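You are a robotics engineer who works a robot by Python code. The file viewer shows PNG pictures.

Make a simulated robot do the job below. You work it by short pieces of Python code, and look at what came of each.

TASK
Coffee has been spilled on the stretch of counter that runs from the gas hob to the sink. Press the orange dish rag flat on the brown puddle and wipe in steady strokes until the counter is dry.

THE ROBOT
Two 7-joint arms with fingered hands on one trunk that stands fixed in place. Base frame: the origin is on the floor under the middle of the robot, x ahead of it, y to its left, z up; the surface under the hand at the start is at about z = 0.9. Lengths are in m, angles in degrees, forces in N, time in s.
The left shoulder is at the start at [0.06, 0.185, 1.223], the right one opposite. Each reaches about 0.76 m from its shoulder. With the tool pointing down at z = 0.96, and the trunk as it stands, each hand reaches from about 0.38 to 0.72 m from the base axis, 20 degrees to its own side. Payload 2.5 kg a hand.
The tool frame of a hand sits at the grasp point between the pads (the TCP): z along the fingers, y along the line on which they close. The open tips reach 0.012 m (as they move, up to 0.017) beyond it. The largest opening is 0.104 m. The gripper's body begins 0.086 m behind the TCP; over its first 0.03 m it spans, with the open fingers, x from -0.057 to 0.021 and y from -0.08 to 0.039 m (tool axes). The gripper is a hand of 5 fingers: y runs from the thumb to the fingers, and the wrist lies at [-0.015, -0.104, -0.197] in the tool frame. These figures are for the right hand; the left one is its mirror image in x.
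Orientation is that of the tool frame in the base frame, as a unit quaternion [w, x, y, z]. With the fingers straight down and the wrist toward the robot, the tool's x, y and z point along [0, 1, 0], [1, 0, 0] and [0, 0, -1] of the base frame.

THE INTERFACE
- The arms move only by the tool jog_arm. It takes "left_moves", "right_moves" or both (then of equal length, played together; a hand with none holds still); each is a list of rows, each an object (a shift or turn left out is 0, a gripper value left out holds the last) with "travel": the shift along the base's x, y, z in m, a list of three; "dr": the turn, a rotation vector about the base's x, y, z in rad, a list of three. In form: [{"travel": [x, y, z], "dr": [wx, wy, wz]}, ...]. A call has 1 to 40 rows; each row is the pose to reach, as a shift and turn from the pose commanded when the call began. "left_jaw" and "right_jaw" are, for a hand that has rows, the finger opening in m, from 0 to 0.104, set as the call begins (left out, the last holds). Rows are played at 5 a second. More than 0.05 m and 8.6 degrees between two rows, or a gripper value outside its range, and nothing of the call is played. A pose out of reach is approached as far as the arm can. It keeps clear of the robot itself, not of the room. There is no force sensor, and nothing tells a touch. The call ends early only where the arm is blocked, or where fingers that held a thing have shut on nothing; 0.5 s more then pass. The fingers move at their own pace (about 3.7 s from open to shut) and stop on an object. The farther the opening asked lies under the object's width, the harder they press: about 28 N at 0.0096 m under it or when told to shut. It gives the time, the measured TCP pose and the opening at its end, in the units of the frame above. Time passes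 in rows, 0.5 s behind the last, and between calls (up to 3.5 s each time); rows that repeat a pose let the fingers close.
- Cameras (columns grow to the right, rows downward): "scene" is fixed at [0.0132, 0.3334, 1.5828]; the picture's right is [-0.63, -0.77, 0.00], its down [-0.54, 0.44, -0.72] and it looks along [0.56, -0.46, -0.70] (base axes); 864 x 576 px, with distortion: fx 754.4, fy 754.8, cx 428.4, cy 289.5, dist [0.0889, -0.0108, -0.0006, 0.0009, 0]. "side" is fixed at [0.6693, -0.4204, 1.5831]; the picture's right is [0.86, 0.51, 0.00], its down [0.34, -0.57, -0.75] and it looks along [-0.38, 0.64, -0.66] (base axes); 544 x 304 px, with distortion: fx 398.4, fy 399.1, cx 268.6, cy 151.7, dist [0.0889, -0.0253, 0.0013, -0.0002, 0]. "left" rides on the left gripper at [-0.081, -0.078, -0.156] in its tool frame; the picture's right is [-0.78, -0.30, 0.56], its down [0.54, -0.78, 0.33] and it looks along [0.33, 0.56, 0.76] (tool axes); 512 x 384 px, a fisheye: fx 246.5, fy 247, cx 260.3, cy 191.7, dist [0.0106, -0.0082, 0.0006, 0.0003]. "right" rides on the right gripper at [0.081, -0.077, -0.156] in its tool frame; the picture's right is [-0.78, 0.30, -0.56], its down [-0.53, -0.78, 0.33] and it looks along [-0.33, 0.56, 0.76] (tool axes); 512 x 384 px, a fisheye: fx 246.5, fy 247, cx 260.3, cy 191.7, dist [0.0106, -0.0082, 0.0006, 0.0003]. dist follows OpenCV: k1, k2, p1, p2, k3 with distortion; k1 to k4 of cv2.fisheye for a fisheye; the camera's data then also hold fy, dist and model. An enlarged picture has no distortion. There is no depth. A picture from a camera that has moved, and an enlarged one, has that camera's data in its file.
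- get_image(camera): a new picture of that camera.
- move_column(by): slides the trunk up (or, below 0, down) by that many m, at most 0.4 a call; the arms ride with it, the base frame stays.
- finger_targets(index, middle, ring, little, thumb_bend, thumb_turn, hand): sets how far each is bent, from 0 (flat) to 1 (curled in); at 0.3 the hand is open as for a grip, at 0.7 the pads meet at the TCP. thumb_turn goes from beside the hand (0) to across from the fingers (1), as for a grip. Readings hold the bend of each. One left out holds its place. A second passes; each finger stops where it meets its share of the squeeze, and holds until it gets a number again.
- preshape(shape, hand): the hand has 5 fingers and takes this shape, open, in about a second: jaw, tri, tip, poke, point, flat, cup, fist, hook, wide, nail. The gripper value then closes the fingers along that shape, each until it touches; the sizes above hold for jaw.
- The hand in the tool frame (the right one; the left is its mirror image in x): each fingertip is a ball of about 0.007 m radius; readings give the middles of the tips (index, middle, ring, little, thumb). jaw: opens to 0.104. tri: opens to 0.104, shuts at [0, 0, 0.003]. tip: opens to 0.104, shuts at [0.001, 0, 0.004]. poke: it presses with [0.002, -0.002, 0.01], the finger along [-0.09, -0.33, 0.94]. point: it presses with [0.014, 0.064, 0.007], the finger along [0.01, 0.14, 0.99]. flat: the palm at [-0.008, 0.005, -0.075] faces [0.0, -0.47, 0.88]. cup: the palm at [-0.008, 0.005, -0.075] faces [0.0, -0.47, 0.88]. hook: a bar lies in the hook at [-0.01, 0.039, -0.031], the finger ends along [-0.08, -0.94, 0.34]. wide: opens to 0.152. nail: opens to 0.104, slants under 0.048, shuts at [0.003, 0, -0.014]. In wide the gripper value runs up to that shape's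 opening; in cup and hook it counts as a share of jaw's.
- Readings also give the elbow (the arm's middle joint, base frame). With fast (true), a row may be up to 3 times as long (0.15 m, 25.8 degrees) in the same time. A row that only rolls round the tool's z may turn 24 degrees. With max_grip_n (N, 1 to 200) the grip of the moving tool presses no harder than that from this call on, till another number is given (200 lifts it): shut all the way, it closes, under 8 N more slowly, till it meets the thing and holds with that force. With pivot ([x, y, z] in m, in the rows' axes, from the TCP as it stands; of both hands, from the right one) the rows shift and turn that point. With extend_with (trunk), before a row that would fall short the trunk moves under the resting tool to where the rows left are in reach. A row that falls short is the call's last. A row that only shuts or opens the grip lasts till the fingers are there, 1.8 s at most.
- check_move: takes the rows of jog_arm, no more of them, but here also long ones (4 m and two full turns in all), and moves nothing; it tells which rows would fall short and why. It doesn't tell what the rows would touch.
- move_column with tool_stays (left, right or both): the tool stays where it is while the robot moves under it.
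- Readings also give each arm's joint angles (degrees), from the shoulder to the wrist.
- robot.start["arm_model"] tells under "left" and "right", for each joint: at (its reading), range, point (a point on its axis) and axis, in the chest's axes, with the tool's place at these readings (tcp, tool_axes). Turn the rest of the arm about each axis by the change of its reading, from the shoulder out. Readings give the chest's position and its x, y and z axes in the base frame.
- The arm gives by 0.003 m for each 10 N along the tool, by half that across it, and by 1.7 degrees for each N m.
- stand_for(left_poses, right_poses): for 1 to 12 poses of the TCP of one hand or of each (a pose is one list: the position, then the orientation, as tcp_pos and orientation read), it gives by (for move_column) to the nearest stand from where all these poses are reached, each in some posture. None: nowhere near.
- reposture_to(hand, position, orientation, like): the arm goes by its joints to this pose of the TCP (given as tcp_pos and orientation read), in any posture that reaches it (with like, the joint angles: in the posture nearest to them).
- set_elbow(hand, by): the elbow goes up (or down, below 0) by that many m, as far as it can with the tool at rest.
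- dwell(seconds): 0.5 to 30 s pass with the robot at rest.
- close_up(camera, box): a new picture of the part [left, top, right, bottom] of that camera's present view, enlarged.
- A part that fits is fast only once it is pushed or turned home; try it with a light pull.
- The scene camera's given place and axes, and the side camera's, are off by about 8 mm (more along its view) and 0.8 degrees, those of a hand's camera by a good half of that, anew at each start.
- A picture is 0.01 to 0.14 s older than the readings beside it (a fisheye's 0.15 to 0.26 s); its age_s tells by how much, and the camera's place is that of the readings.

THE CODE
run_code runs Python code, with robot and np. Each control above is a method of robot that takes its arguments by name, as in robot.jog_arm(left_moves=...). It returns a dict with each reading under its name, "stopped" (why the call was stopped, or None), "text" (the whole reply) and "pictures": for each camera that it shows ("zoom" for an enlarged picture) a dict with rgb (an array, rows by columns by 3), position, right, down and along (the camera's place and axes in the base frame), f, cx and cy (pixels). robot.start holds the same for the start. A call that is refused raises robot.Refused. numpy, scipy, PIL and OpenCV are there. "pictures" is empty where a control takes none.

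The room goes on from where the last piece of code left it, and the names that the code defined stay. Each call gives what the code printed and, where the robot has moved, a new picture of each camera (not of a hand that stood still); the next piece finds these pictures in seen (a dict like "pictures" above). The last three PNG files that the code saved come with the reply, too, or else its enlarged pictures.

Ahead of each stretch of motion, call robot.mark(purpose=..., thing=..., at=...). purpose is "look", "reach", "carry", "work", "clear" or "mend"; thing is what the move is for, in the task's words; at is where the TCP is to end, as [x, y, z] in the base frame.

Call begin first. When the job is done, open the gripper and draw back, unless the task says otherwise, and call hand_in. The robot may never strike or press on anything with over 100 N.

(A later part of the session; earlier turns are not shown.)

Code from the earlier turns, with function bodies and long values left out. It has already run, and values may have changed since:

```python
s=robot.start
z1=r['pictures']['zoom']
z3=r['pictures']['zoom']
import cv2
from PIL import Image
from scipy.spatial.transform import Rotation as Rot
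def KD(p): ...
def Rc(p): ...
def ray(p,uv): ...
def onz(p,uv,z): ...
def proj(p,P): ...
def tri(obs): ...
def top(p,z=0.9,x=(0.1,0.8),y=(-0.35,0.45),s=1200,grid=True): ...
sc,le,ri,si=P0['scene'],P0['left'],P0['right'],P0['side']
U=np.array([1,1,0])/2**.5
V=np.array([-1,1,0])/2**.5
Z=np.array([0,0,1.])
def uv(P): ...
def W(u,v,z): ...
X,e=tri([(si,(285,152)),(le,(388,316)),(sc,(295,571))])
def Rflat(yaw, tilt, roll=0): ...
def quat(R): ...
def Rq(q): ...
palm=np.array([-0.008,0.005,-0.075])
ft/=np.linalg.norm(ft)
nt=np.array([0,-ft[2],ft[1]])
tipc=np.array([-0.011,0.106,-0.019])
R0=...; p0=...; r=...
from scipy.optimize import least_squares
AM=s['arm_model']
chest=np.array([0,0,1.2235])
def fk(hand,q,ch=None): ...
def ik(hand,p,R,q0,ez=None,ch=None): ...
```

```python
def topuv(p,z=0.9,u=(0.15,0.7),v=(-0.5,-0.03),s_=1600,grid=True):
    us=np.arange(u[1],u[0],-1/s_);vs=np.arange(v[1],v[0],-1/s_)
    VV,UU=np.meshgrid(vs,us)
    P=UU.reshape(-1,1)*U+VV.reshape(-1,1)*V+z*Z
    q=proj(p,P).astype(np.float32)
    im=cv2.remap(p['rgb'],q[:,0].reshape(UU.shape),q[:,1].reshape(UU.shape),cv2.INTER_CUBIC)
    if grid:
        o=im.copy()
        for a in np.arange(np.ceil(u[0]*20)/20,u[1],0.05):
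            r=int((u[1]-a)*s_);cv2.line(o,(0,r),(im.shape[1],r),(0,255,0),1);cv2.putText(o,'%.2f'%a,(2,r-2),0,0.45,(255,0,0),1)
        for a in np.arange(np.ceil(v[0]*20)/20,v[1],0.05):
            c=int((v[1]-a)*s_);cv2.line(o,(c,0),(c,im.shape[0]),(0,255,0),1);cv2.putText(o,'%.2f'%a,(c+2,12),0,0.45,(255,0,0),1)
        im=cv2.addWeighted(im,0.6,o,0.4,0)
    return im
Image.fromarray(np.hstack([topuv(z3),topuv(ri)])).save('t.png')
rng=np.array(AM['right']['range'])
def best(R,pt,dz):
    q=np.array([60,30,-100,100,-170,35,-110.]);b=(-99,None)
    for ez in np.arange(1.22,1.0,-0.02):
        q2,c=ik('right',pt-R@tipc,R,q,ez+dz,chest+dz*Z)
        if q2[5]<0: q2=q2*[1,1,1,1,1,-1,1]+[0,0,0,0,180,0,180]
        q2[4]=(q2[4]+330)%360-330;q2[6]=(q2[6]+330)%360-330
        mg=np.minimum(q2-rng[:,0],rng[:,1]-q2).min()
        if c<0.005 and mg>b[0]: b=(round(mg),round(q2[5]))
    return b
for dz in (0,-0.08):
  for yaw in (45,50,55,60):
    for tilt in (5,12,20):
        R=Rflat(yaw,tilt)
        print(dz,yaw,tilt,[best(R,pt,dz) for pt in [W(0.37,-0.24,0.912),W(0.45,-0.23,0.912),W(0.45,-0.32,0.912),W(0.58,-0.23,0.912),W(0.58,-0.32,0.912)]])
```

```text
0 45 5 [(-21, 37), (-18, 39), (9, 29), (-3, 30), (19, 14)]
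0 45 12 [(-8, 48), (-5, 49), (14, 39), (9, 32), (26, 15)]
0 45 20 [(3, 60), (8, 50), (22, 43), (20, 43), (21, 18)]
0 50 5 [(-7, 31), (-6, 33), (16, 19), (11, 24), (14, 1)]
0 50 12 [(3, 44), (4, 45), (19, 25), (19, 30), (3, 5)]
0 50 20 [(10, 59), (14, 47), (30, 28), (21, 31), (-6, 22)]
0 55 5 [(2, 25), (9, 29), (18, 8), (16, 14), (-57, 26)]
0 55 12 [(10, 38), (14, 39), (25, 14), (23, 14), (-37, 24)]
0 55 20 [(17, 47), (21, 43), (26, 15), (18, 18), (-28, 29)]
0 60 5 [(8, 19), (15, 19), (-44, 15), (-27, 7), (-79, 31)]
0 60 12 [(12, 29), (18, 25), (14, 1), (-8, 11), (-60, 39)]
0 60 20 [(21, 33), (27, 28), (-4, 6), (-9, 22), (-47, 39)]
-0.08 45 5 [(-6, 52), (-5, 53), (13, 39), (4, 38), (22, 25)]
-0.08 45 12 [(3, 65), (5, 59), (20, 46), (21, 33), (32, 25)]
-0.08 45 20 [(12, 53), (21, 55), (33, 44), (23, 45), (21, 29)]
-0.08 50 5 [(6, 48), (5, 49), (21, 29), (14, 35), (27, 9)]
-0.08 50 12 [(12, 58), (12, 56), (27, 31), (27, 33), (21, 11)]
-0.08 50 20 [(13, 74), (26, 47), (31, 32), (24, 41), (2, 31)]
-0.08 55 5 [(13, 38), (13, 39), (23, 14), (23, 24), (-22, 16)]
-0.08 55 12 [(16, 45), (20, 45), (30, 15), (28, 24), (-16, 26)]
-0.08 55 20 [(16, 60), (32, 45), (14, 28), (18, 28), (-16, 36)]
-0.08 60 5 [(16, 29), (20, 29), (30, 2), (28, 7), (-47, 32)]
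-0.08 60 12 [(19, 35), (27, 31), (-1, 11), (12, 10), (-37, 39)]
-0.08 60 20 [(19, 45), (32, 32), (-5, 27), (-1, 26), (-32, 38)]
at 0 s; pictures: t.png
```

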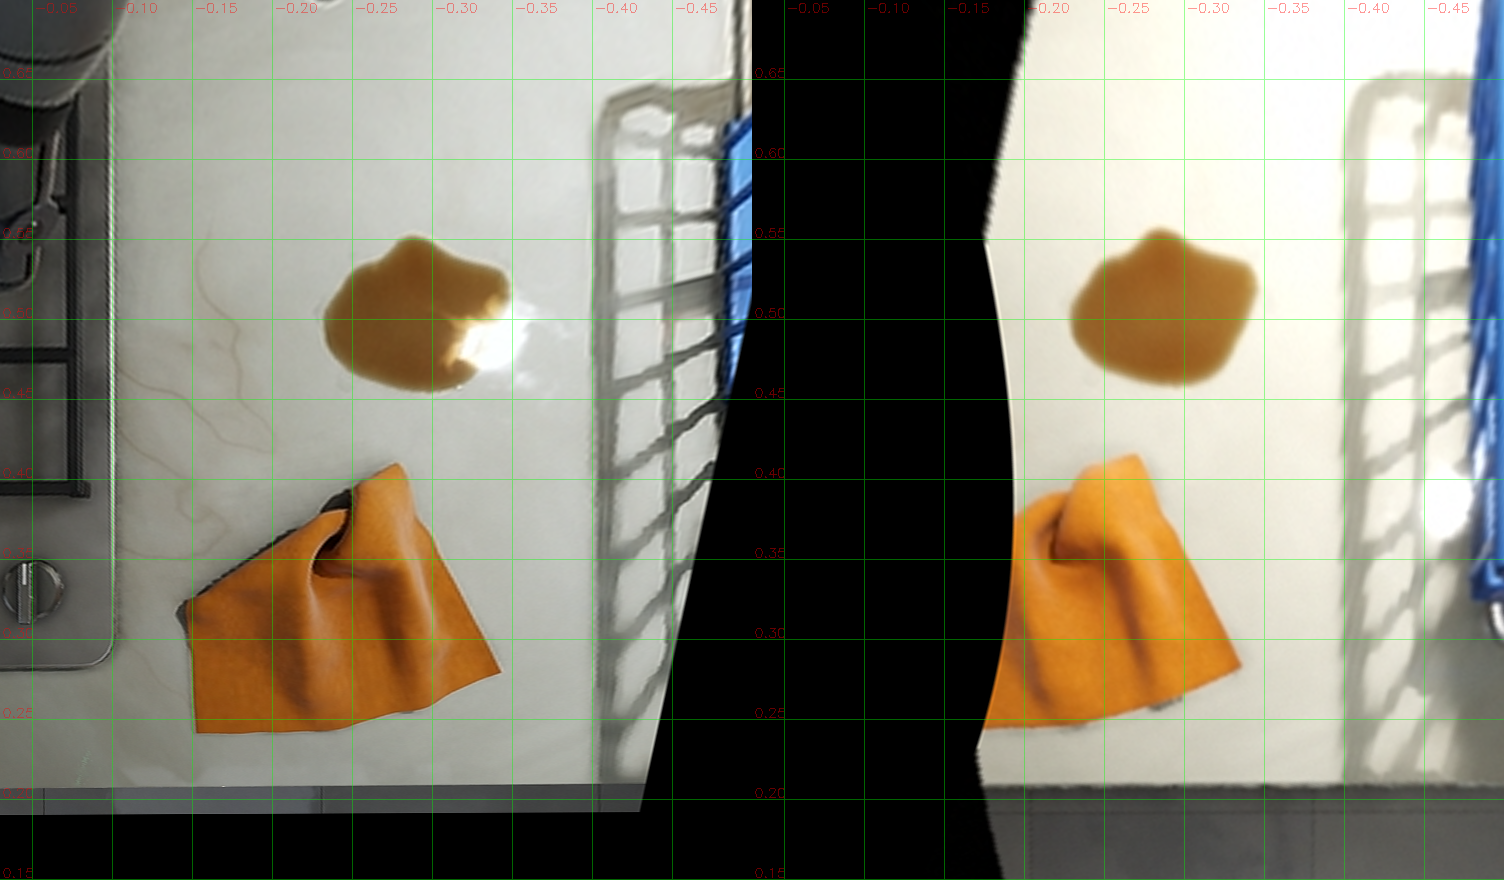

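```python
R=Rflat(56,8)
robot.mark(purpose='reach',thing='orange dish rag',at=(W(0.37,-0.25,0.912)-R@tipc).tolist())
r=robot.preshape(shape='flat',hand='right')
print(r['text'])
for t in r['right_fingertips']:
    d=np.array(t)-palm;print(round(d[0],4),round(d@ft,4),round(d@nt,4))
a=robot.close_up(camera='scene',box=[430,0,700,180])['pictures']['zoom']
b=robot.close_up(camera='side',box=[100,100,340,304])['pictures']['zoom']
c=robot.close_up(camera='right',box=[230,90,500,330])['pictures']['zoom']
```

```text
time_s: 0.9
left_tcp_pos: [0.4404, 0.2549, 1.1136]
left_orientation: [0.001, 0.706, 0.708, 0.0]
left_gripper_width: 0.1034
left_shape: jaw
left_bend: [0.3, 0.3, 0.3, 0.3, 0.3, 0.97]
left_fingertips: [[-0.0063, 0.0589, 0.003], [0.0112, 0.0593, 0.0039], [0.0279, 0.0601, 0.0006], [0.043, 0.0576, -0.0188], [0.0002, -0.0592, 0.0013]]
left_joint angles: [55.8, 61.9, -27.4, 119.6, 63.8, -97.8, 39.2]
left_elbow: [0.1823, 0.4189, 1.1617]
right_tcp_pos: [0.4653, -0.1853, 1.1266]
right_orientation: [0.0, 0.707, 0.707, 0.0]
right_gripper_width: 0.0001
right_shape: flat
right_bend: [0.0, 0.01, 0.03, 0.04, 0.33, 0.16]
right_fingertips: [[0.0114, 0.0954, -0.0233], [-0.0109, 0.1047, -0.0178], [-0.0325, 0.0949, -0.0212], [-0.0534, 0.0724, -0.0315], [0.0478, 0.051, -0.0439]]
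right_joint angles: [76.2, 51.9, -50.0, 115.1, -117.6, 98.6, -129.6]
right_elbow: [0.237, -0.3848, 1.1931]
trunk travel left (down, up): [-0.618, 0.322]
chest position: [0.0008, -0.0002, 1.2255]
chest axes: [[1.0, 0.0, 0.0], [0.0, 1.0, 0.0], [0.0, 0.0, 1.0]]
0.0194 0.1041 0.003
-0.0029 0.1149 0.0035
-0.0245 0.1046 0.0051
-0.0454 0.0799 0.0066
0.0558 0.0552 0.0058
at 1 s; pictures: scene, right, side, 045_zoom.png, 046_zoom.png, 047_zoom.png
```

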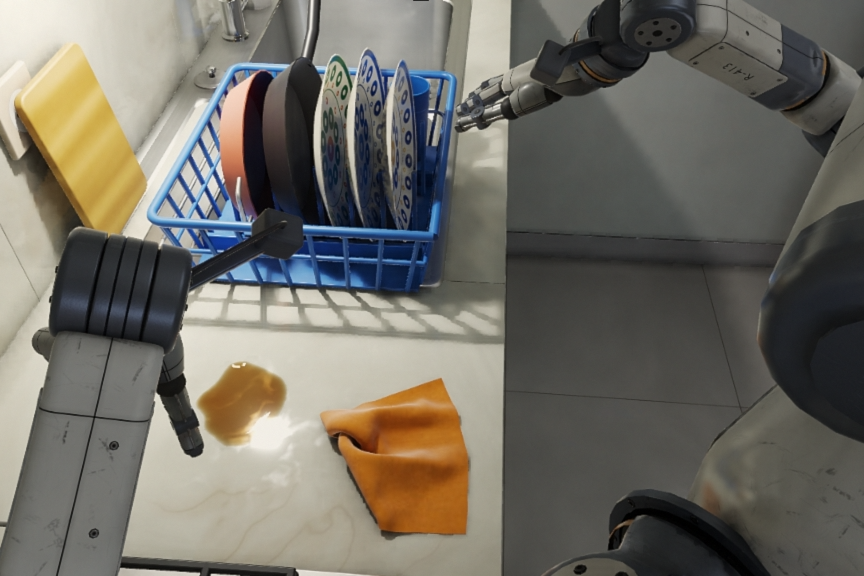

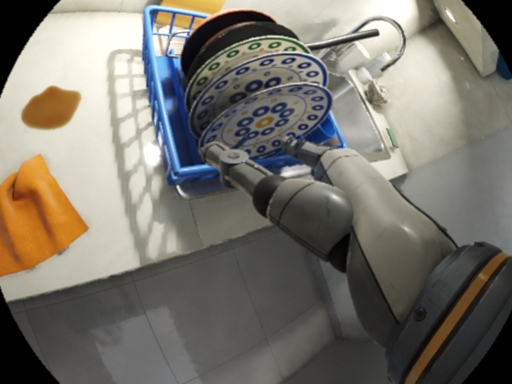

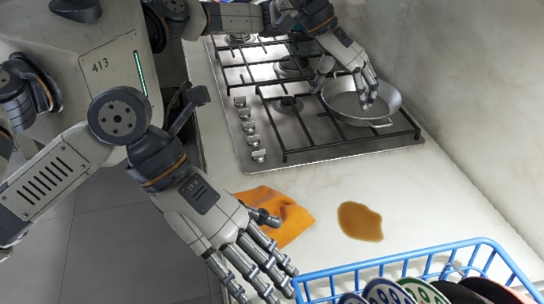

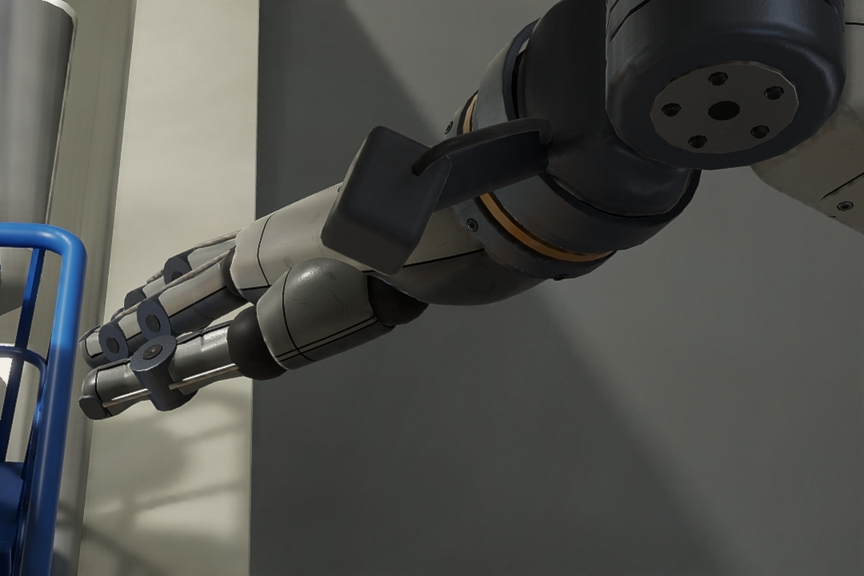

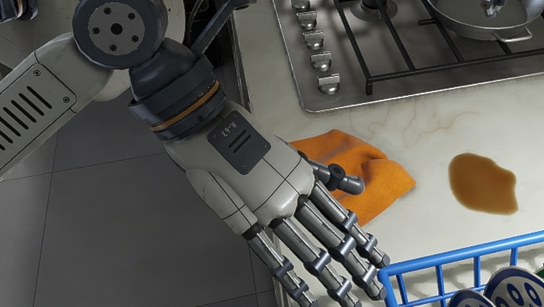

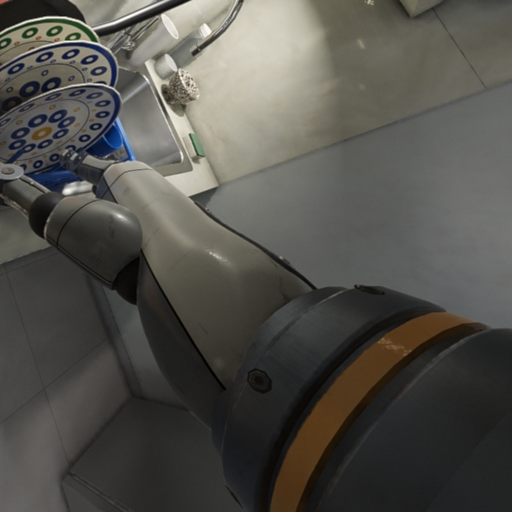

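```python
Rr=Rq(r['right_orientation']);pr=np.array(r['right_tcp_pos'])
B=np.array([[1,0,0],ft,nt])
def palmray(p,px,xs=(0.03,0.015,0,-0.02)):
    o=B@(Rr.T@(p['position']-pr)-palm);d=B@Rr.T@ray(p,px)[0]
    return [(o+d*(x-o[0])/d[0]).round(3) for x in xs]
for px in [(296,241),(340,270),(352,290),(362,318),(385,348),(392,380)]: print('right',px,palmray(seen['right'],px))
for px in [(300,368),(410,320),(470,305),(520,293),(560,280),(392,273)]: print('scene',px,palmray(a,px))
tips=np.array(r['right_fingertips'])
print(proj(a,pr+tips@Rr.T),proj(seen['right'],pr+tips@Rr.T),proj(b,pr+tips@Rr.T))
tipc=tips[1]
for tilt in (0,3,5,8):
  for roll in (0,-1.5,1.5):
    R=Rflat(55,tilt,roll);print(tilt,roll,((tips-tipc)@R.T)[:,2].round(4)*1000,(R@(palm-tipc))[2].round(4))
```

```text
right (296, 241) [array([ 0.03 , -0.03 ,  0.018]), array([ 0.015, -0.01 ,  0.03 ]), array([0.   , 0.01 , 0.042]), array([-0.02 ,  0.037,  0.058])]
right (340, 270) [array([ 0.03 , -0.058,  0.001]), array([ 0.015, -0.046,  0.009]), array([ 0.   , -0.033,  0.017]), array([-0.02 , -0.016,  0.028])]
right (352, 290) [array([ 0.03 , -0.068, -0.001]), array([ 0.015, -0.058,  0.007]), array([ 0.   , -0.047,  0.014]), array([-0.02 , -0.033,  0.024])]
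right (362, 318) [array([ 0.03 , -0.078, -0.001]), array([ 0.015, -0.071,  0.006]), array([-0.   , -0.063,  0.013]), array([-0.02 , -0.053,  0.023])]
right (385, 348) [array([ 0.03 , -0.09 , -0.005]), array([ 0.015, -0.085,  0.001]), array([ 0.   , -0.08 ,  0.007]), array([-0.02 , -0.074,  0.016])]
right (392, 380) [array([ 0.03 , -0.099, -0.005]), array([ 0.015, -0.096,  0.002]), array([ 0.   , -0.093,  0.008]), array([-0.02 , -0.09 ,  0.016])]
scene (300, 368) [array([0.03 , 0.011, 0.021]), array([0.015, 0.029, 0.026]), array([0.   , 0.047, 0.03 ]), array([-0.02 ,  0.071,  0.036])]
scene (410, 320) [array([ 0.03 , -0.042,  0.009]), array([ 0.015, -0.026,  0.013]), array([ 0.   , -0.009,  0.017]), array([-0.02 ,  0.012,  0.023])]
scene (470, 305) [array([ 0.03 , -0.067,  0.007]), array([ 0.015, -0.052,  0.011]), array([ 0.   , -0.036,  0.015]), array([-0.02 , -0.015,  0.02 ])]
scene (520, 293) [array([ 0.03 , -0.087,  0.005]), array([ 0.015, -0.072,  0.009]), array([ 0.   , -0.057,  0.013]), array([-0.02 , -0.037,  0.018])]
scene (560, 280) [array([ 0.03 , -0.103,  0.002]), array([ 0.015, -0.088,  0.006]), array([ 0.   , -0.074,  0.01 ]), array([-0.02 , -0.054,  0.015])]
scene (392, 273) [array([ 0.03 , -0.039, -0.005]), array([ 0.015, -0.023, -0.001]), array([ 0.   , -0.007,  0.002]), array([-0.02 ,  0.015,  0.007])]
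[[128.949 319.48 ]
 [158.443 301.935]
 [223.431 284.334]
 [313.978 263.662]
 [138.34  355.087]] [[297.097 133.507]
 [311.773 144.372]
 [327.87  162.759]
 [347.402 188.373]
 [265.461 126.764]] [[385.052 262.712]
 [381.899 293.93 ]
 [357.216 308.211]
 [316.893 309.506]
 [359.814 192.572]]
0 0 [ 0.5  0.  -1.6 -3.1 -2.3] 0.0035
0 -1.5 [-0.1  0.  -1.1 -2.  -3.8] 0.0034
0 1.5 [ 1.1  0.  -2.2 -4.2 -0.7] 0.0036
3 0 [ 1.   0.  -1.1 -1.3  0.8] 0.0095
3 -1.5 [ 0.5  0.  -0.5 -0.2 -0.7] 0.0094
3 1.5 [ 1.6  0.  -1.6 -2.4  2.4] 0.0096
5 0 [ 1.4  0.  -0.7 -0.1  2.9] 0.0135
5 -1.5 [ 0.8  0.  -0.2  1.   1.4] 0.0134
5 1.5 [ 2.   0.  -1.3 -1.2  4.5] 0.0136
8 0 [ 2.   0.  -0.2  1.8  6. ] 0.0194
8 -1.5 [1.4 0.  0.4 2.9 4.5] 0.0194
8 1.5 [ 2.5  0.  -0.7  0.7  7.6] 0.0195
at 1 s; pictures: none, as the robot has not moved
```

```python
g=robot.get_image(camera='right');print(g['text'])
a=robot.close_up(camera='scene',box=[430,0,700,180])['pictures']['zoom']
b=robot.close_up(camera='side',box=[100,100,340,304])['pictures']['zoom']
Image.fromarray(g['pictures']['right']['rgb']).save('r.png');Image.fromarray(a['rgb']).save('a.png');Image.fromarray(b['rgb']).save('b.png')
c=robot.check_move(right_moves=[{'travel':[0,0,0]}]);T=np.array(c['right fingertips at the last pose, as now bent (base frame)']);print((T-pr)@Rr)
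```

```text
taken
[[ 0.012  0.096 -0.023]
 [-0.011  0.106 -0.018]
 [-0.032  0.096 -0.021]
 [-0.053  0.074 -0.032]
 [ 0.048  0.053 -0.045]]
at 1 s; pictures: scene, side, r.png, a.png, b.png
```

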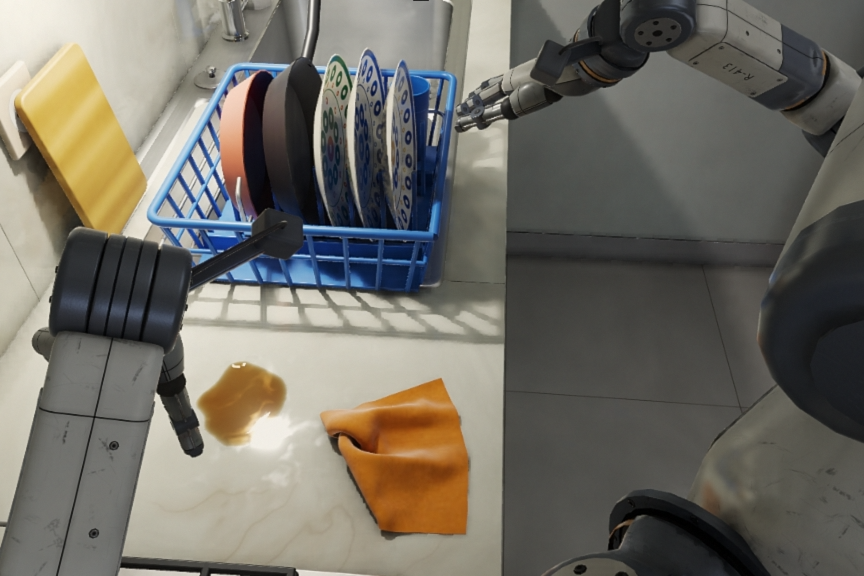

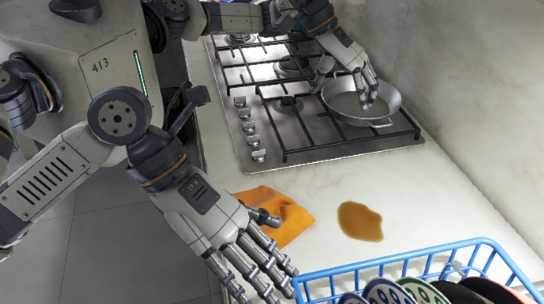

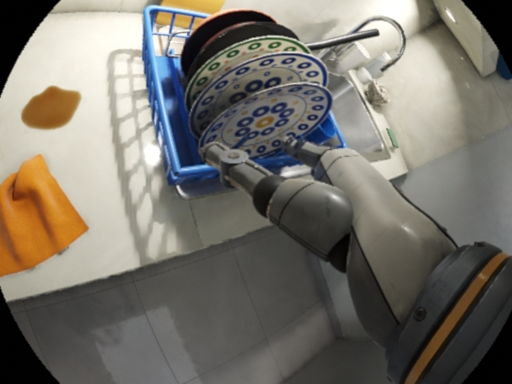

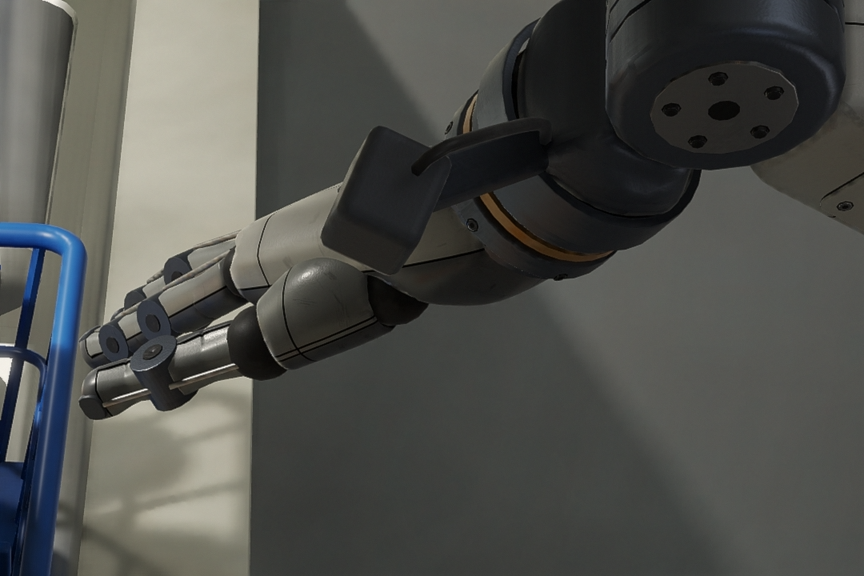

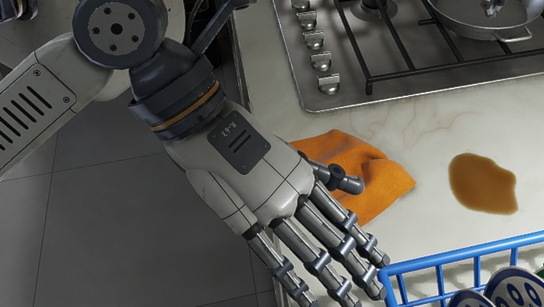

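```python
tipc=np.array([-0.011,0.1055,-0.018])
cmd={'p':np.array([0.4655,-0.1852,1.1266]),'R':np.array([[0,1,0],[1,0,0],[0,0,-1.]])}
def pose(w):
    R=Rflat(w[3],w[4],w[5]);return W(*w[:3])-R@tipc,R
def rows_of(ws):
    out=[]
    for w in ws:
        p,R=pose(w);out.append({'travel':(p-cmd['p']).tolist(),'dr':Rot.from_matrix(R@cmd['R'].T).as_rotvec().tolist()})
    return out
def ease(n): t=np.arange(1,n+1)/n; return t*t*(3-2*t)
def bez(cp,n):
    from math import comb
    cp=np.array(cp,float);k=len(cp)-1
    return [sum(comb(k,i)*t**i*(1-t)**(k-i)*cp[i] for i in range(k+1)) for t in ease(n)]
w0=np.r_[uv(cmd['p']+cmd['R']@tipc),0,np.degrees(np.arctan2(ft[2],ft[1])),0];print(w0,pose(w0))
for y0 in (55,57,60):
  for y1 in (47,50,53):
    app=bez([w0,[0.30,-0.36,1.13,30,22,0],[0.365,-0.243,1.04,y0,10,-1],[0.365,-0.243,0.94,y0,5,-1.5]],16)
    rest=[[0.365,-0.243,0.905,y0,5,-1.5],[0.45,-0.27,0.905,(y0+y1)/2,5,-1.5]]+[[u_,v_,0.905,y1+dy,5,-1.5] for u_,v_,dy in [(0.555,-0.29,0),(0.59,-0.29,0),(0.46,-0.32,0),(0.59,-0.325,-2),(0.46,-0.29,0),(0.46,-0.25,3),(0.59,-0.25,1),(0.46,-0.28,2)]]+[[0.38,-0.25,0.905,y0,5,-1.5]]
    print(y0,y1,robot.check_move(right_moves=rows_of(app+rest))['text'].split('\n')[0][:200])
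for w in app:
    p,R=pose(w);print(w.round(3),uv(p+R@tips[3]),uv(p+R@np.array([-0.015,-0.104,-0.197])),uv(p+R@np.array([0.081,-0.077,-0.156])))
```

```text
[ 0.265 -0.542  1.145  0.    28.106  0.   ] (array([ 0.465, -0.185,  1.127]), array([[ 0.,  1., -0.],
       [ 1.,  0.,  0.],
       [ 0., -0., -1.]]))
55 47 every row is in reach
55 50 every row is in reach
55 53 every row is in reach
57 47 every row is in reach
57 50 every row is in reach
57 53 every row is in reach
60 47 every row is in reach
60 50 every row is in reach
60 53 every row is in reach
[ 0.266 -0.536  1.144  1.011 27.898 -0.   ] [ 0.213 -0.544  1.157] [ 0.112 -0.393  1.322] [ 0.198 -0.343  1.281]
[ 0.27  -0.519  1.142  3.865 27.288 -0.005] [ 0.217 -0.529  1.155] [ 0.107 -0.383  1.318] [ 0.191 -0.329  1.278]
[ 0.275 -0.494  1.139  8.282 26.275 -0.024] [ 0.223 -0.508  1.151] [ 0.101 -0.368  1.311] [ 0.181 -0.308  1.271]
[ 0.283 -0.462  1.132 13.948 24.861 -0.068] [ 0.232 -0.481  1.144] [ 0.093 -0.352  1.299] [ 0.168 -0.285  1.26 ]
[ 0.293 -0.427  1.123 20.5   23.067 -0.143] [ 0.244 -0.451  1.134] [ 0.087 -0.337  1.283] [ 0.155 -0.263  1.244]
[ 0.304 -0.391  1.11  27.526 20.948 -0.253] [ 0.259 -0.421  1.12 ] [ 0.084 -0.325  1.262] [ 0.143 -0.243  1.224]
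[ 0.316 -0.356  1.094 34.588 18.598 -0.395] [ 0.274 -0.391  1.102] [ 0.083 -0.317  1.236] [ 0.133 -0.228  1.199]
[ 0.328 -0.324  1.074 41.25  16.138 -0.562] [ 0.29  -0.364  1.081] [ 0.086 -0.312  1.206] [ 0.127 -0.219  1.171]
[ 0.339 -0.298  1.053 47.129 13.708 -0.743] [ 0.305 -0.341  1.058] [ 0.092 -0.31   1.174] [ 0.124 -0.213  1.14 ]
[ 0.348 -0.277  1.03  51.94  11.44  -0.923] [ 0.318 -0.323  1.034] [ 0.099 -0.31   1.141] [ 0.124 -0.211  1.108]
[ 0.356 -0.261  1.007 55.533  9.448 -1.09 ] [ 0.329 -0.309  1.01 ] [ 0.105 -0.311  1.11 ] [ 0.125 -0.21   1.078]
[ 0.361 -0.251  0.986 57.917  7.807 -1.235] [ 0.335 -0.301  0.988] [ 0.109 -0.312  1.081] [ 0.126 -0.21   1.05 ]
[ 0.363 -0.246  0.967 59.257  6.553 -1.35 ] [ 0.339 -0.296  0.969] [ 0.112 -0.313  1.057] [ 0.127 -0.21   1.026]
[ 0.365 -0.244  0.953 59.836  5.682 -1.433] [ 0.341 -0.294  0.954] [ 0.112 -0.313  1.038] [ 0.127 -0.211  1.008]
[ 0.365 -0.243  0.943 59.989  5.171 -1.483] [ 0.342 -0.293  0.944] [ 0.112 -0.313  1.027] [ 0.126 -0.211  0.997]
[ 0.365 -0.243  0.94  60.     5.    -1.5  ] [ 0.342 -0.293  0.941] [ 0.112 -0.313  1.022] [ 0.126 -0.211  0.993]
at 1 s; pictures: scene, side
```

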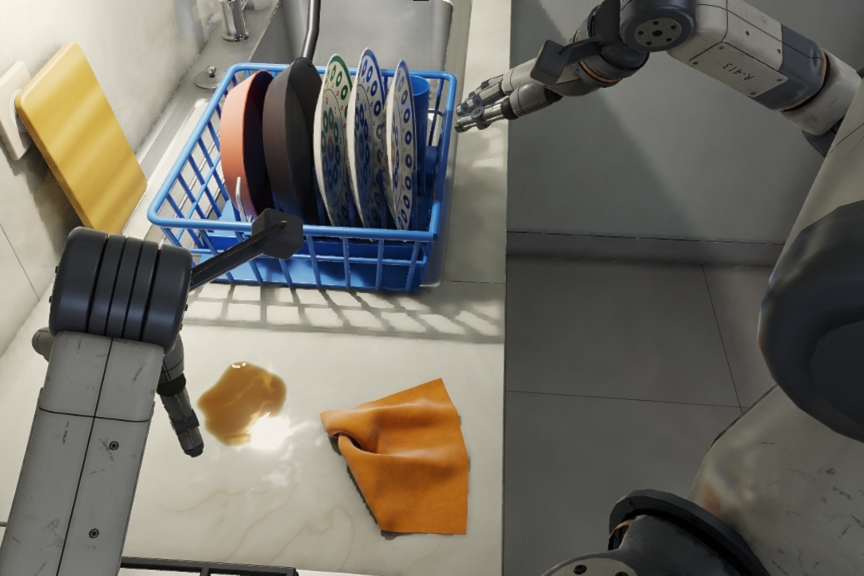

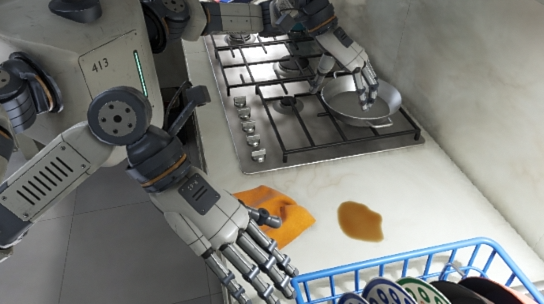

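```python
def go(ws,**k):
    global wc,last
    rr=robot.jog_arm(right_moves=rows_of(ws),**k);last=rr
    wc=np.array(ws[-1],float);cmd['p'],cmd['R']=pose(wc)
    rep(rr);return rr
def rep(rr):
    R=Rq(rr['right_orientation']);p=np.array(rr['right_tcp_pos'])
    print('t',rr['time_s'],'stopped',rr['stopped'],'dp(uvz mm)',uv(p-cmd['p'])*1000,'drot',uv(np.degrees(Rot.from_matrix(R@cmd['R'].T).as_rotvec())))
    print(' tips',[uv(p+R@np.array(t)).tolist() for t in rr['right_fingertips']])
    print(' bend',rr['right_bend'],'q',rr['right_joint angles'],'elbow',uv(rr['right_elbow']),'chest',rr['chest position'],rr['right_shape'])
y0=56
app=bez([w0,[0.30,-0.36,1.13,30,22,0],[0.365,-0.245,1.04,y0,10,-1],[0.365,-0.245,0.938,y0,5,-1.5]],17)
robot.mark(purpose='reach',thing='orange dish rag',at=pose([0.365,-0.245,0.908,y0,5,-1.5])[0].tolist())
rr=go(app);print(rr['text'])
a=robot.close_up(camera='scene',box=[280,340,600,553])['pictures']['zoom']
b=robot.close_up(camera='side',box=[170,160,370,280])['pictures']['zoom']
```

```text
t 4.8 stopped None dp(uvz mm) [0.3 0.1 0. ] drot [0.105 0.322 0.274]
 tips [[0.3492, -0.2252, 0.9345], [0.3651, -0.2433, 0.939], [0.3597, -0.2671, 0.9403], [0.3401, -0.2944, 0.9408], [0.2992, -0.2059, 0.9438]]
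 bend [0.01, 0.0, 0.0, 0.02, 0.7, 0.0] q [32.0, 45.9, -70.6, 117.8, -156.1, 27.9, -157.2] elbow [-0.141 -0.378  1.056] chest [0.0008, -0.0002, 1.2255] flat
time_s: 4.8
left_tcp_pos: [0.4403, 0.255, 1.1136]
left_orientation: [0.001, 0.706, 0.708, 0.0]
left_gripper_width: 0.1034
left_shape: jaw
left_bend: [0.3, 0.3, 0.3, 0.3, 0.3, 0.97]
left_fingertips: [[-0.0063, 0.0589, 0.003], [0.0112, 0.0593, 0.0039], [0.0279, 0.0601, 0.0006], [0.043, 0.0576, -0.0188], [0.0002, -0.0592, 0.0013]]
left_joint angles: [55.8, 61.9, -27.4, 119.6, 63.8, -97.8, 39.2]
left_elbow: [0.1823, 0.4189, 1.1617]
right_tcp_pos: [0.3735, 0.0157, 0.8798]
right_orientation: [0.068, 0.281, 0.939, 0.186]
right_gripper_width: 0.0001
right_shape: flat
right_bend: [0.01, 0.0, 0.0, 0.02, 0.7, 0.0]
right_fingertips: [[0.0113, 0.0932, -0.0204], [-0.0096, 0.1059, -0.0195], [-0.0319, 0.097, -0.0241], [-0.0548, 0.0743, -0.0336], [0.0399, 0.0554, -0.0471]]
right_joint angles: [32.0, 45.9, -70.6, 117.8, -156.1, 27.9, -157.2]
right_elbow: [0.1681, -0.3668, 1.0558]
right joints allow a turn about the tool's z of: [20.0, -70.0]
trunk travel left (down, up): [-0.618, 0.322]
chest position: [0.0008, -0.0002, 1.2255]
chest axes: [[1.0, 0.0, 0.0], [0.0, 1.0, 0.0], [0.0, 0.0, 1.0]]
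at 5 s; pictures: scene, right, side, 065_zoom.png, 066_zoom.png
```

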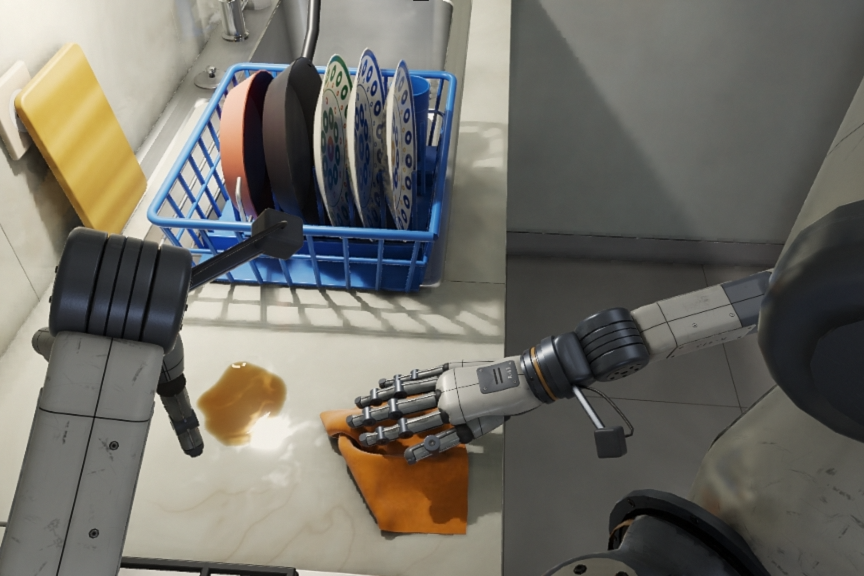

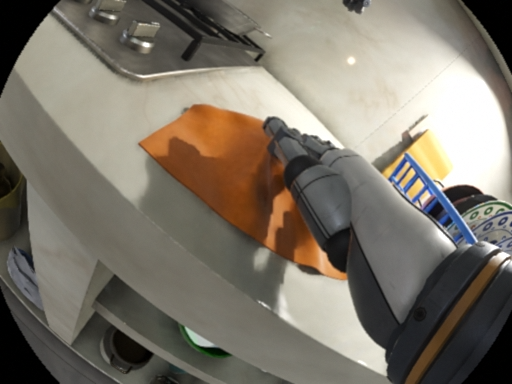

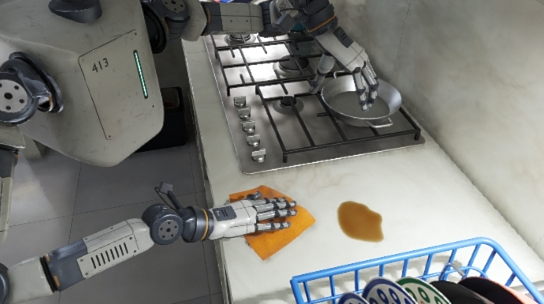

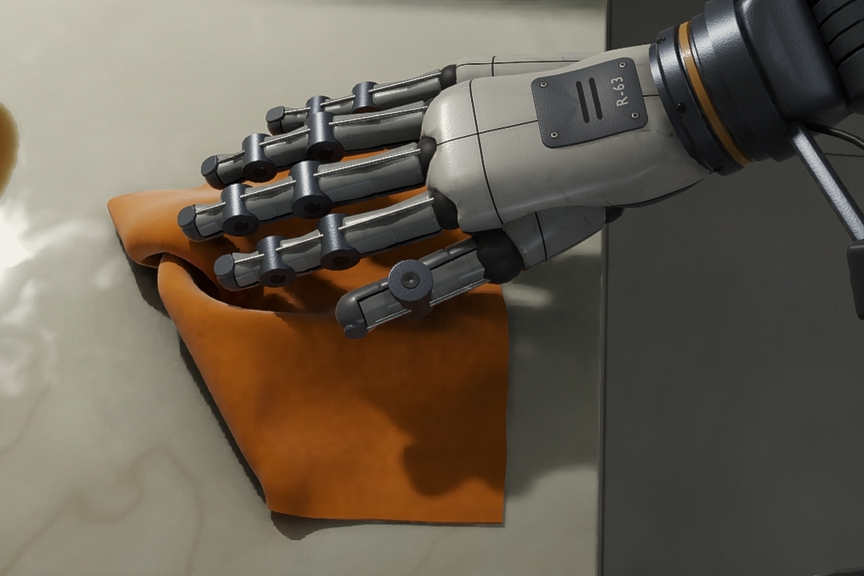

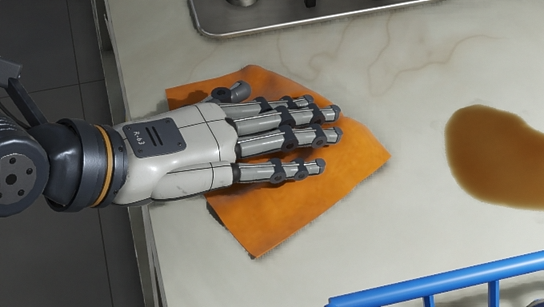

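```python
r2=seen['right'];print(uv(r2['position']))
X,e=tri([(r2,(139,143)),(z3,(410,231))]);print(uv(X),e)
X,e=tri([(r2,(139,143)),(z1,(736,516))]);print(uv(X),e)
for px in [(139,143),(70,140),(150,224),(263,305),(330,350)]:
    o=uv(r2['position']);d=uv(ray(r2,px)[0]);print(px,[(o+d*(u_-o[0])/d[0]).round(4) for u_ in (0.208,0.241)])
Image.fromarray(cv2.resize(r2['rgb'],None,fx=2,fy=2,interpolation=cv2.INTER_CUBIC)).save('r.png')
Image.fromarray(np.hstack([topuv(r2,0.9,u=(0.15,0.5),v=(-0.4,0)),topuv(z3,0.9,u=(0.15,0.5),v=(-0.4,0))])).save('t.png')
```

```text
[ 0.132 -0.196  0.991]
[ 0.241 -0.151  0.901] [0.0019, 0.0019]
[ 0.246 -0.145  0.895] [0.0024, 0.0024]
(139, 143) [array([ 0.208, -0.163,  0.928]), array([ 0.241, -0.149,  0.901])]
(70, 140) [array([ 0.208, -0.126,  0.897]), array([ 0.241, -0.095,  0.857])]
(150, 224) [array([ 0.208, -0.187,  0.895]), array([ 0.241, -0.183,  0.854])]
(263, 305) [array([ 0.208, -0.257,  0.899]), array([ 0.241, -0.284,  0.859])]
(330, 350) [array([ 0.208, -0.32 ,  0.895]), array([ 0.241, -0.374,  0.854])]
at 5 s; pictures: r.png, t.png
```

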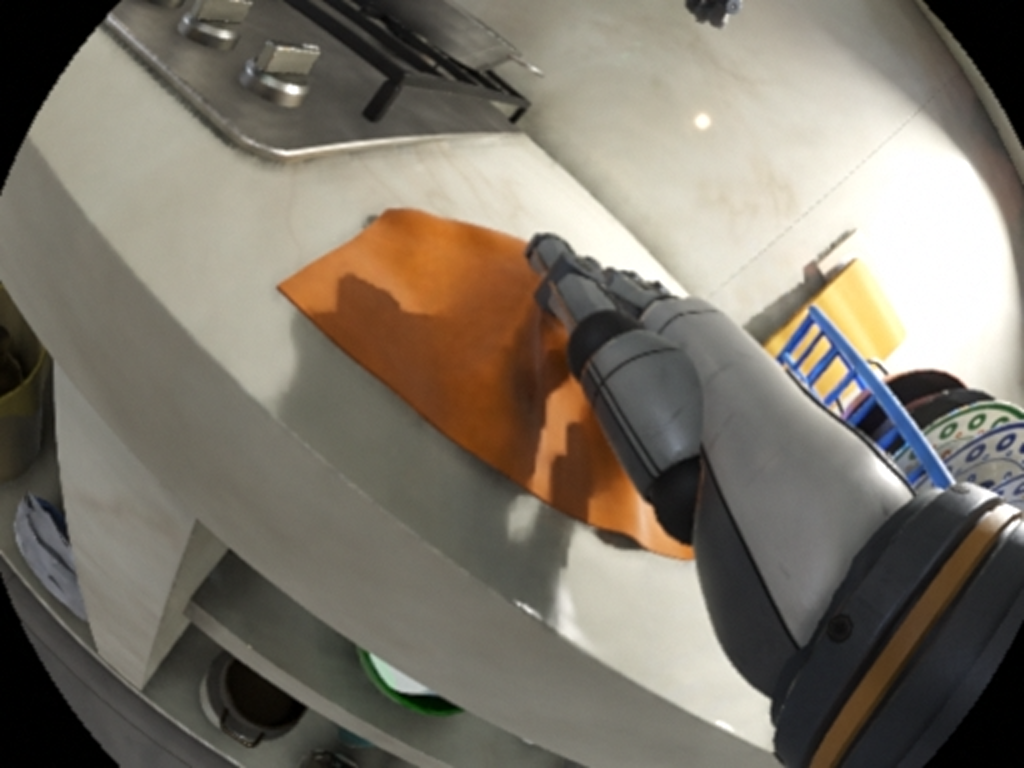

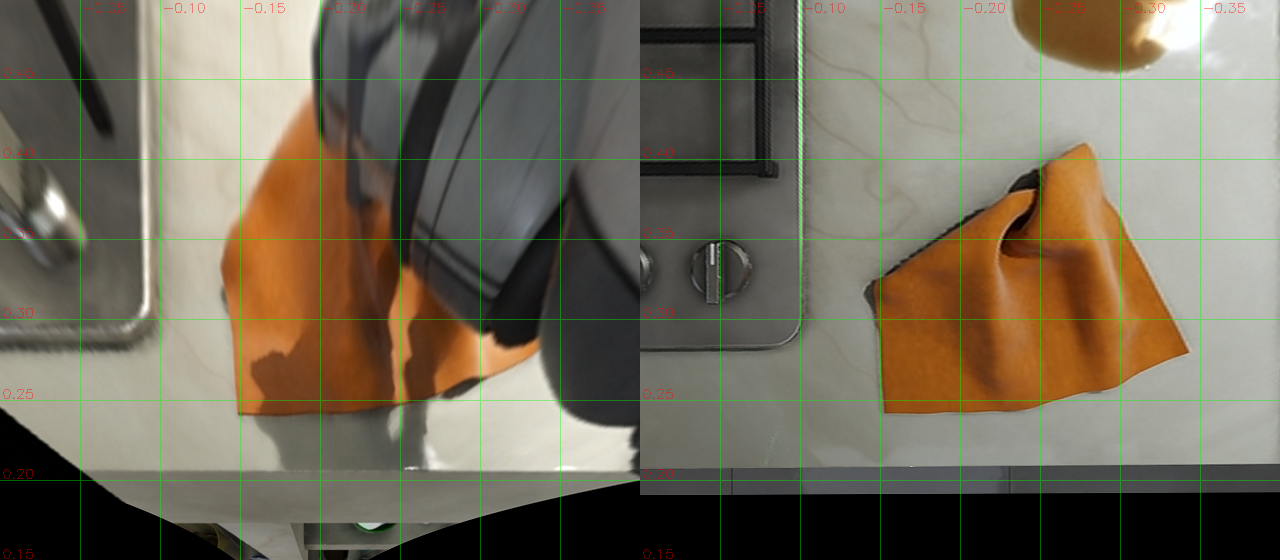

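```python
def line(w1,n,start=None):
    a_=wc if start is None else np.array(start,float)
    return [a_+(np.array(w1,float)-a_)*t for t in ease(n)]
w1=[0.365,-0.245,0.907,y0,4,-1]
robot.mark(purpose='work',thing='orange dish rag',at=pose(w1)[0].tolist())
rr=go(line(w1,6))
a=robot.close_up(camera='scene',box=[280,340,600,553])['pictures']['zoom']
b=robot.close_up(camera='side',box=[170,160,370,280])['pictures']['zoom']
```

```text
t 6.5 stopped None dp(uvz mm) [0.8 0.8 2.4] drot [ 0.269 -0.33   0.23 ]
 tips [[0.3503, -0.224, 0.9086], [0.3662, -0.2435, 0.9132], [0.3607, -0.2668, 0.912], [0.3398, -0.2939, 0.9118], [0.2989, -0.2054, 0.915]]
 bend [0.0, 0.0, 0.0, 0.02, 0.7, 0.0] q [27.8, 44.0, -70.7, 111.5, -159.7, 20.7, -157.9] elbow [-0.137 -0.368  1.044] chest [0.0006, -0.0003, 1.2255] flat
at 6 s; pictures: scene, right, side, 069_zoom.png, 070_zoom.png
```

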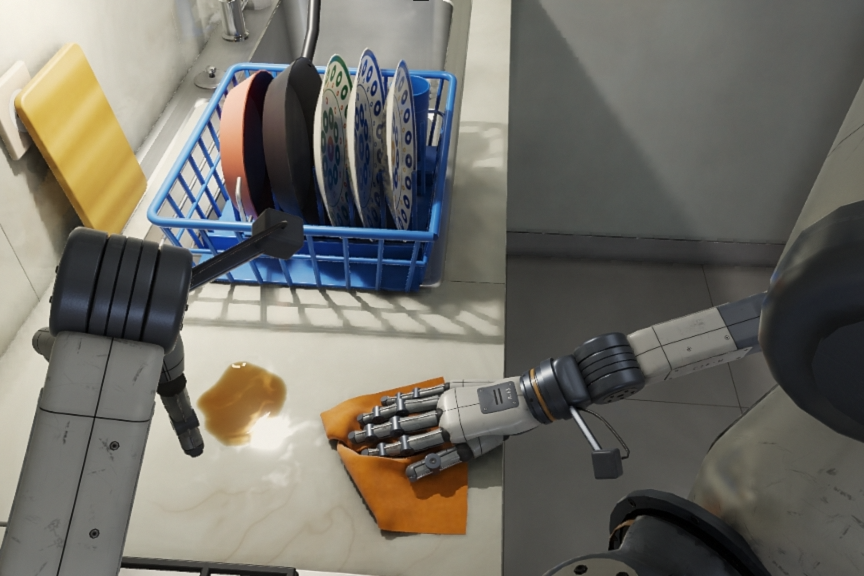

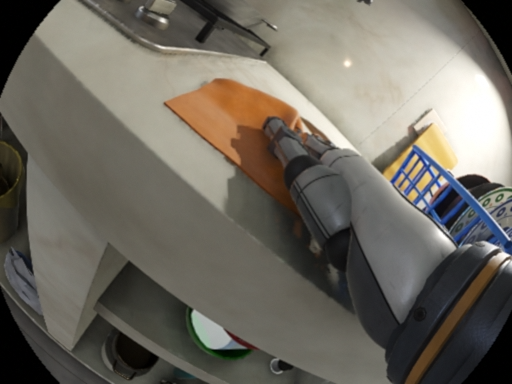

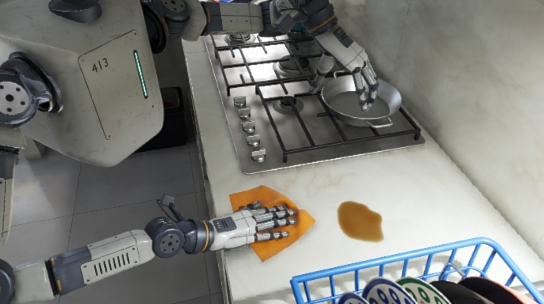

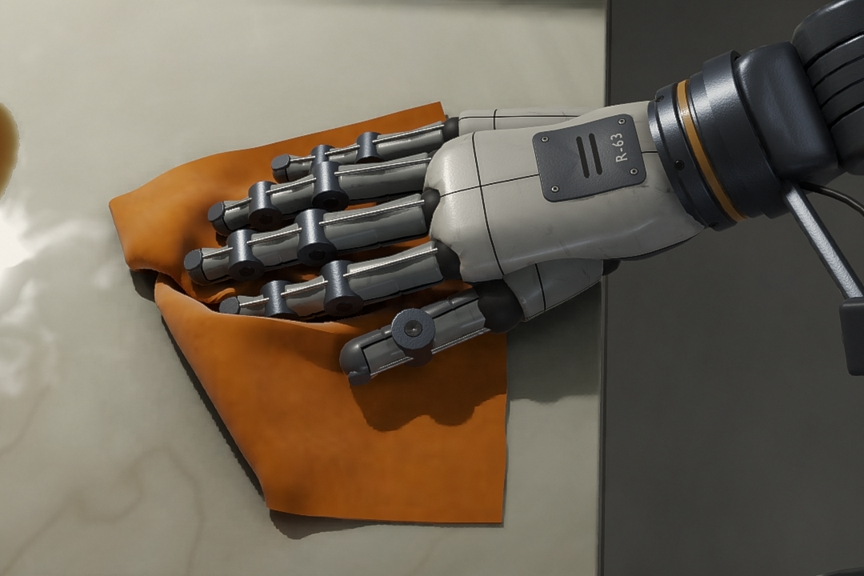

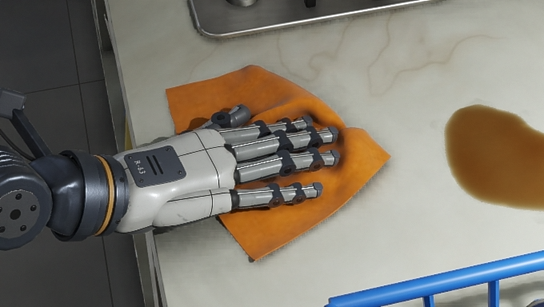

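```python
wP=np.array([0.555,-0.29,0.906,50,4,-1])
robot.mark(purpose='carry',thing='orange dish rag',at=pose(wP)[0].tolist())
w1=wc+(wP-wc)*0.26;w1[2]=0.906
rr=go(line(w1,5))
a=robot.close_up(camera='scene',box=[180,320,540,560])['pictures']['zoom']
b=robot.close_up(camera='side',box=[200,160,400,280])['pictures']['zoom']
```

```text
t 8.1 stopped None dp(uvz mm) [0.4 1.2 1.7] drot [ 0.169 -0.407  0.027]
 tips [[0.3991, -0.2347, 0.9105], [0.4144, -0.2549, 0.9099], [0.409, -0.2781, 0.9104], [0.3872, -0.3046, 0.9103], [0.349, -0.2149, 0.9132]]
 bend [0.0, 0.0, 0.0, 0.02, 0.7, 0.0] q [33.4, 35.4, -71.7, 102.1, -157.2, 22.1, -158.2] elbow [-0.092 -0.366  1.031] chest [0.0005, -0.0003, 1.2255] flat
at 8 s; pictures: scene, right, side, 073_zoom.png, 074_zoom.png
```

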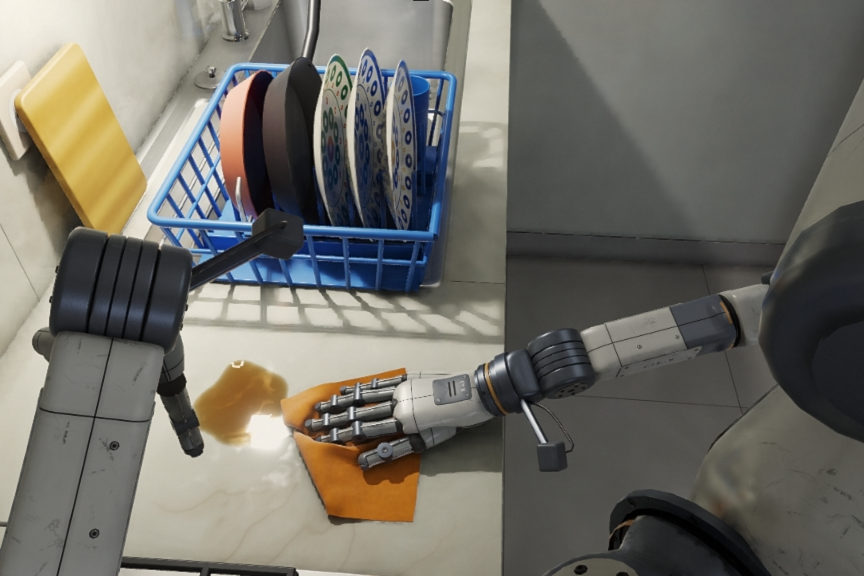

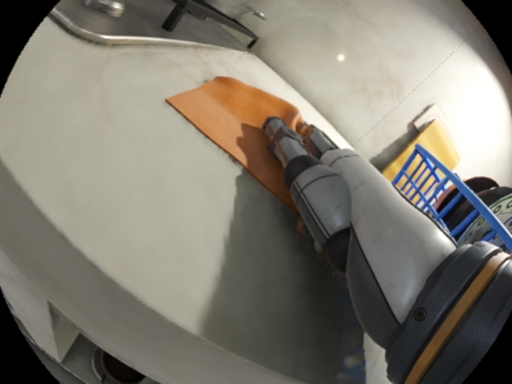

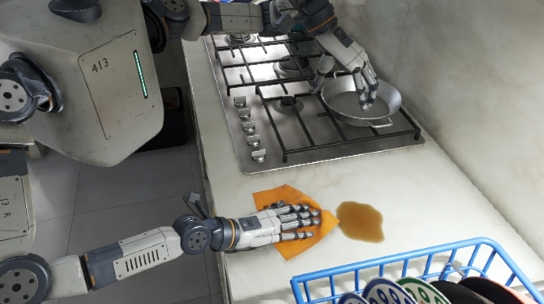

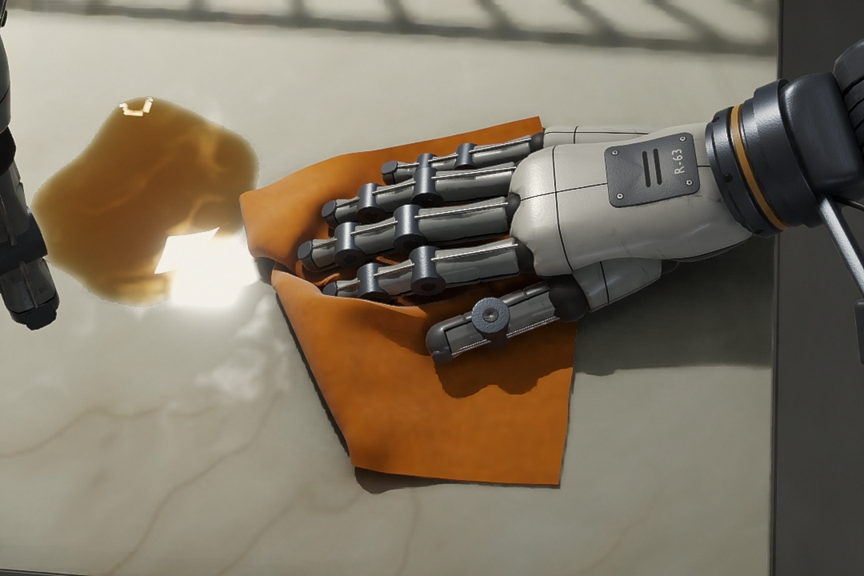

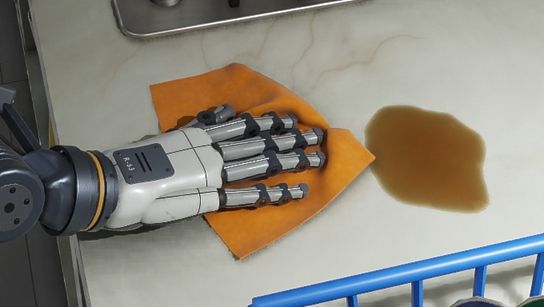

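```python
def stroke(pts,speed=0.07,ramp=0.4):
    # steady speed along a polyline of (u,v,z,yaw,tilt,roll), soft start and end
    P=np.vstack([wc,np.array(pts,float)]);S=np.r_[0,np.cumsum(np.linalg.norm(np.diff(P[:,:3],axis=0),axis=1))]
    n=int(np.ceil((S[-1]/speed+ramp)/0.2));t=(np.arange(n)+0.5)*0.2
    vel=np.minimum(1,np.minimum(t,n*0.2-t)/ramp);d=np.cumsum(vel)/vel.sum()*S[-1]
    return [np.array([np.interp(x,S,P[:,k]) for k in range(6)]) for x in d]
wP=np.array([0.555,-0.295,0.904,50,4,-1])
robot.mark(purpose='work',thing='brown puddle',at=pose(wP)[0].tolist())
rr=go(stroke([[0.45,-0.275,0.904,53.3,4,-1],[0.50,-0.29,0.904,51.7,4,-1],wP],0.055))
def look():
    global a,b,c
    a=robot.close_up(camera='scene',box=[110,300,470,540])['pictures']['zoom']
    b=robot.close_up(camera='side',box=[240,160,450,285])['pictures']['zoom']
    c=robot.close_up(camera='left',box=[290,90,450,250])['pictures']['zoom']
look()
```

```text
t 12.1 stopped None dp(uvz mm) [1.4 0.5 2.6] drot [-0.218 -0.848  0.006]
 tips [[0.5424, -0.2731, 0.912], [0.5556, -0.2935, 0.9095], [0.5484, -0.3162, 0.91], [0.5251, -0.341, 0.9131], [0.4935, -0.2485, 0.912]]
 bend [0.0, 0.0, 0.0, 0.0, 0.7, 0.0] q [53.3, 10.3, -83.1, 62.8, -144.3, 13.0, -157.7] elbow [ 0.045 -0.346  1.066] chest [0.0004, -0.0004, 1.2258] flat
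at 12 s; pictures: scene, right, side, 077_zoom.png, 078_zoom.png, 079_zoom.png
```

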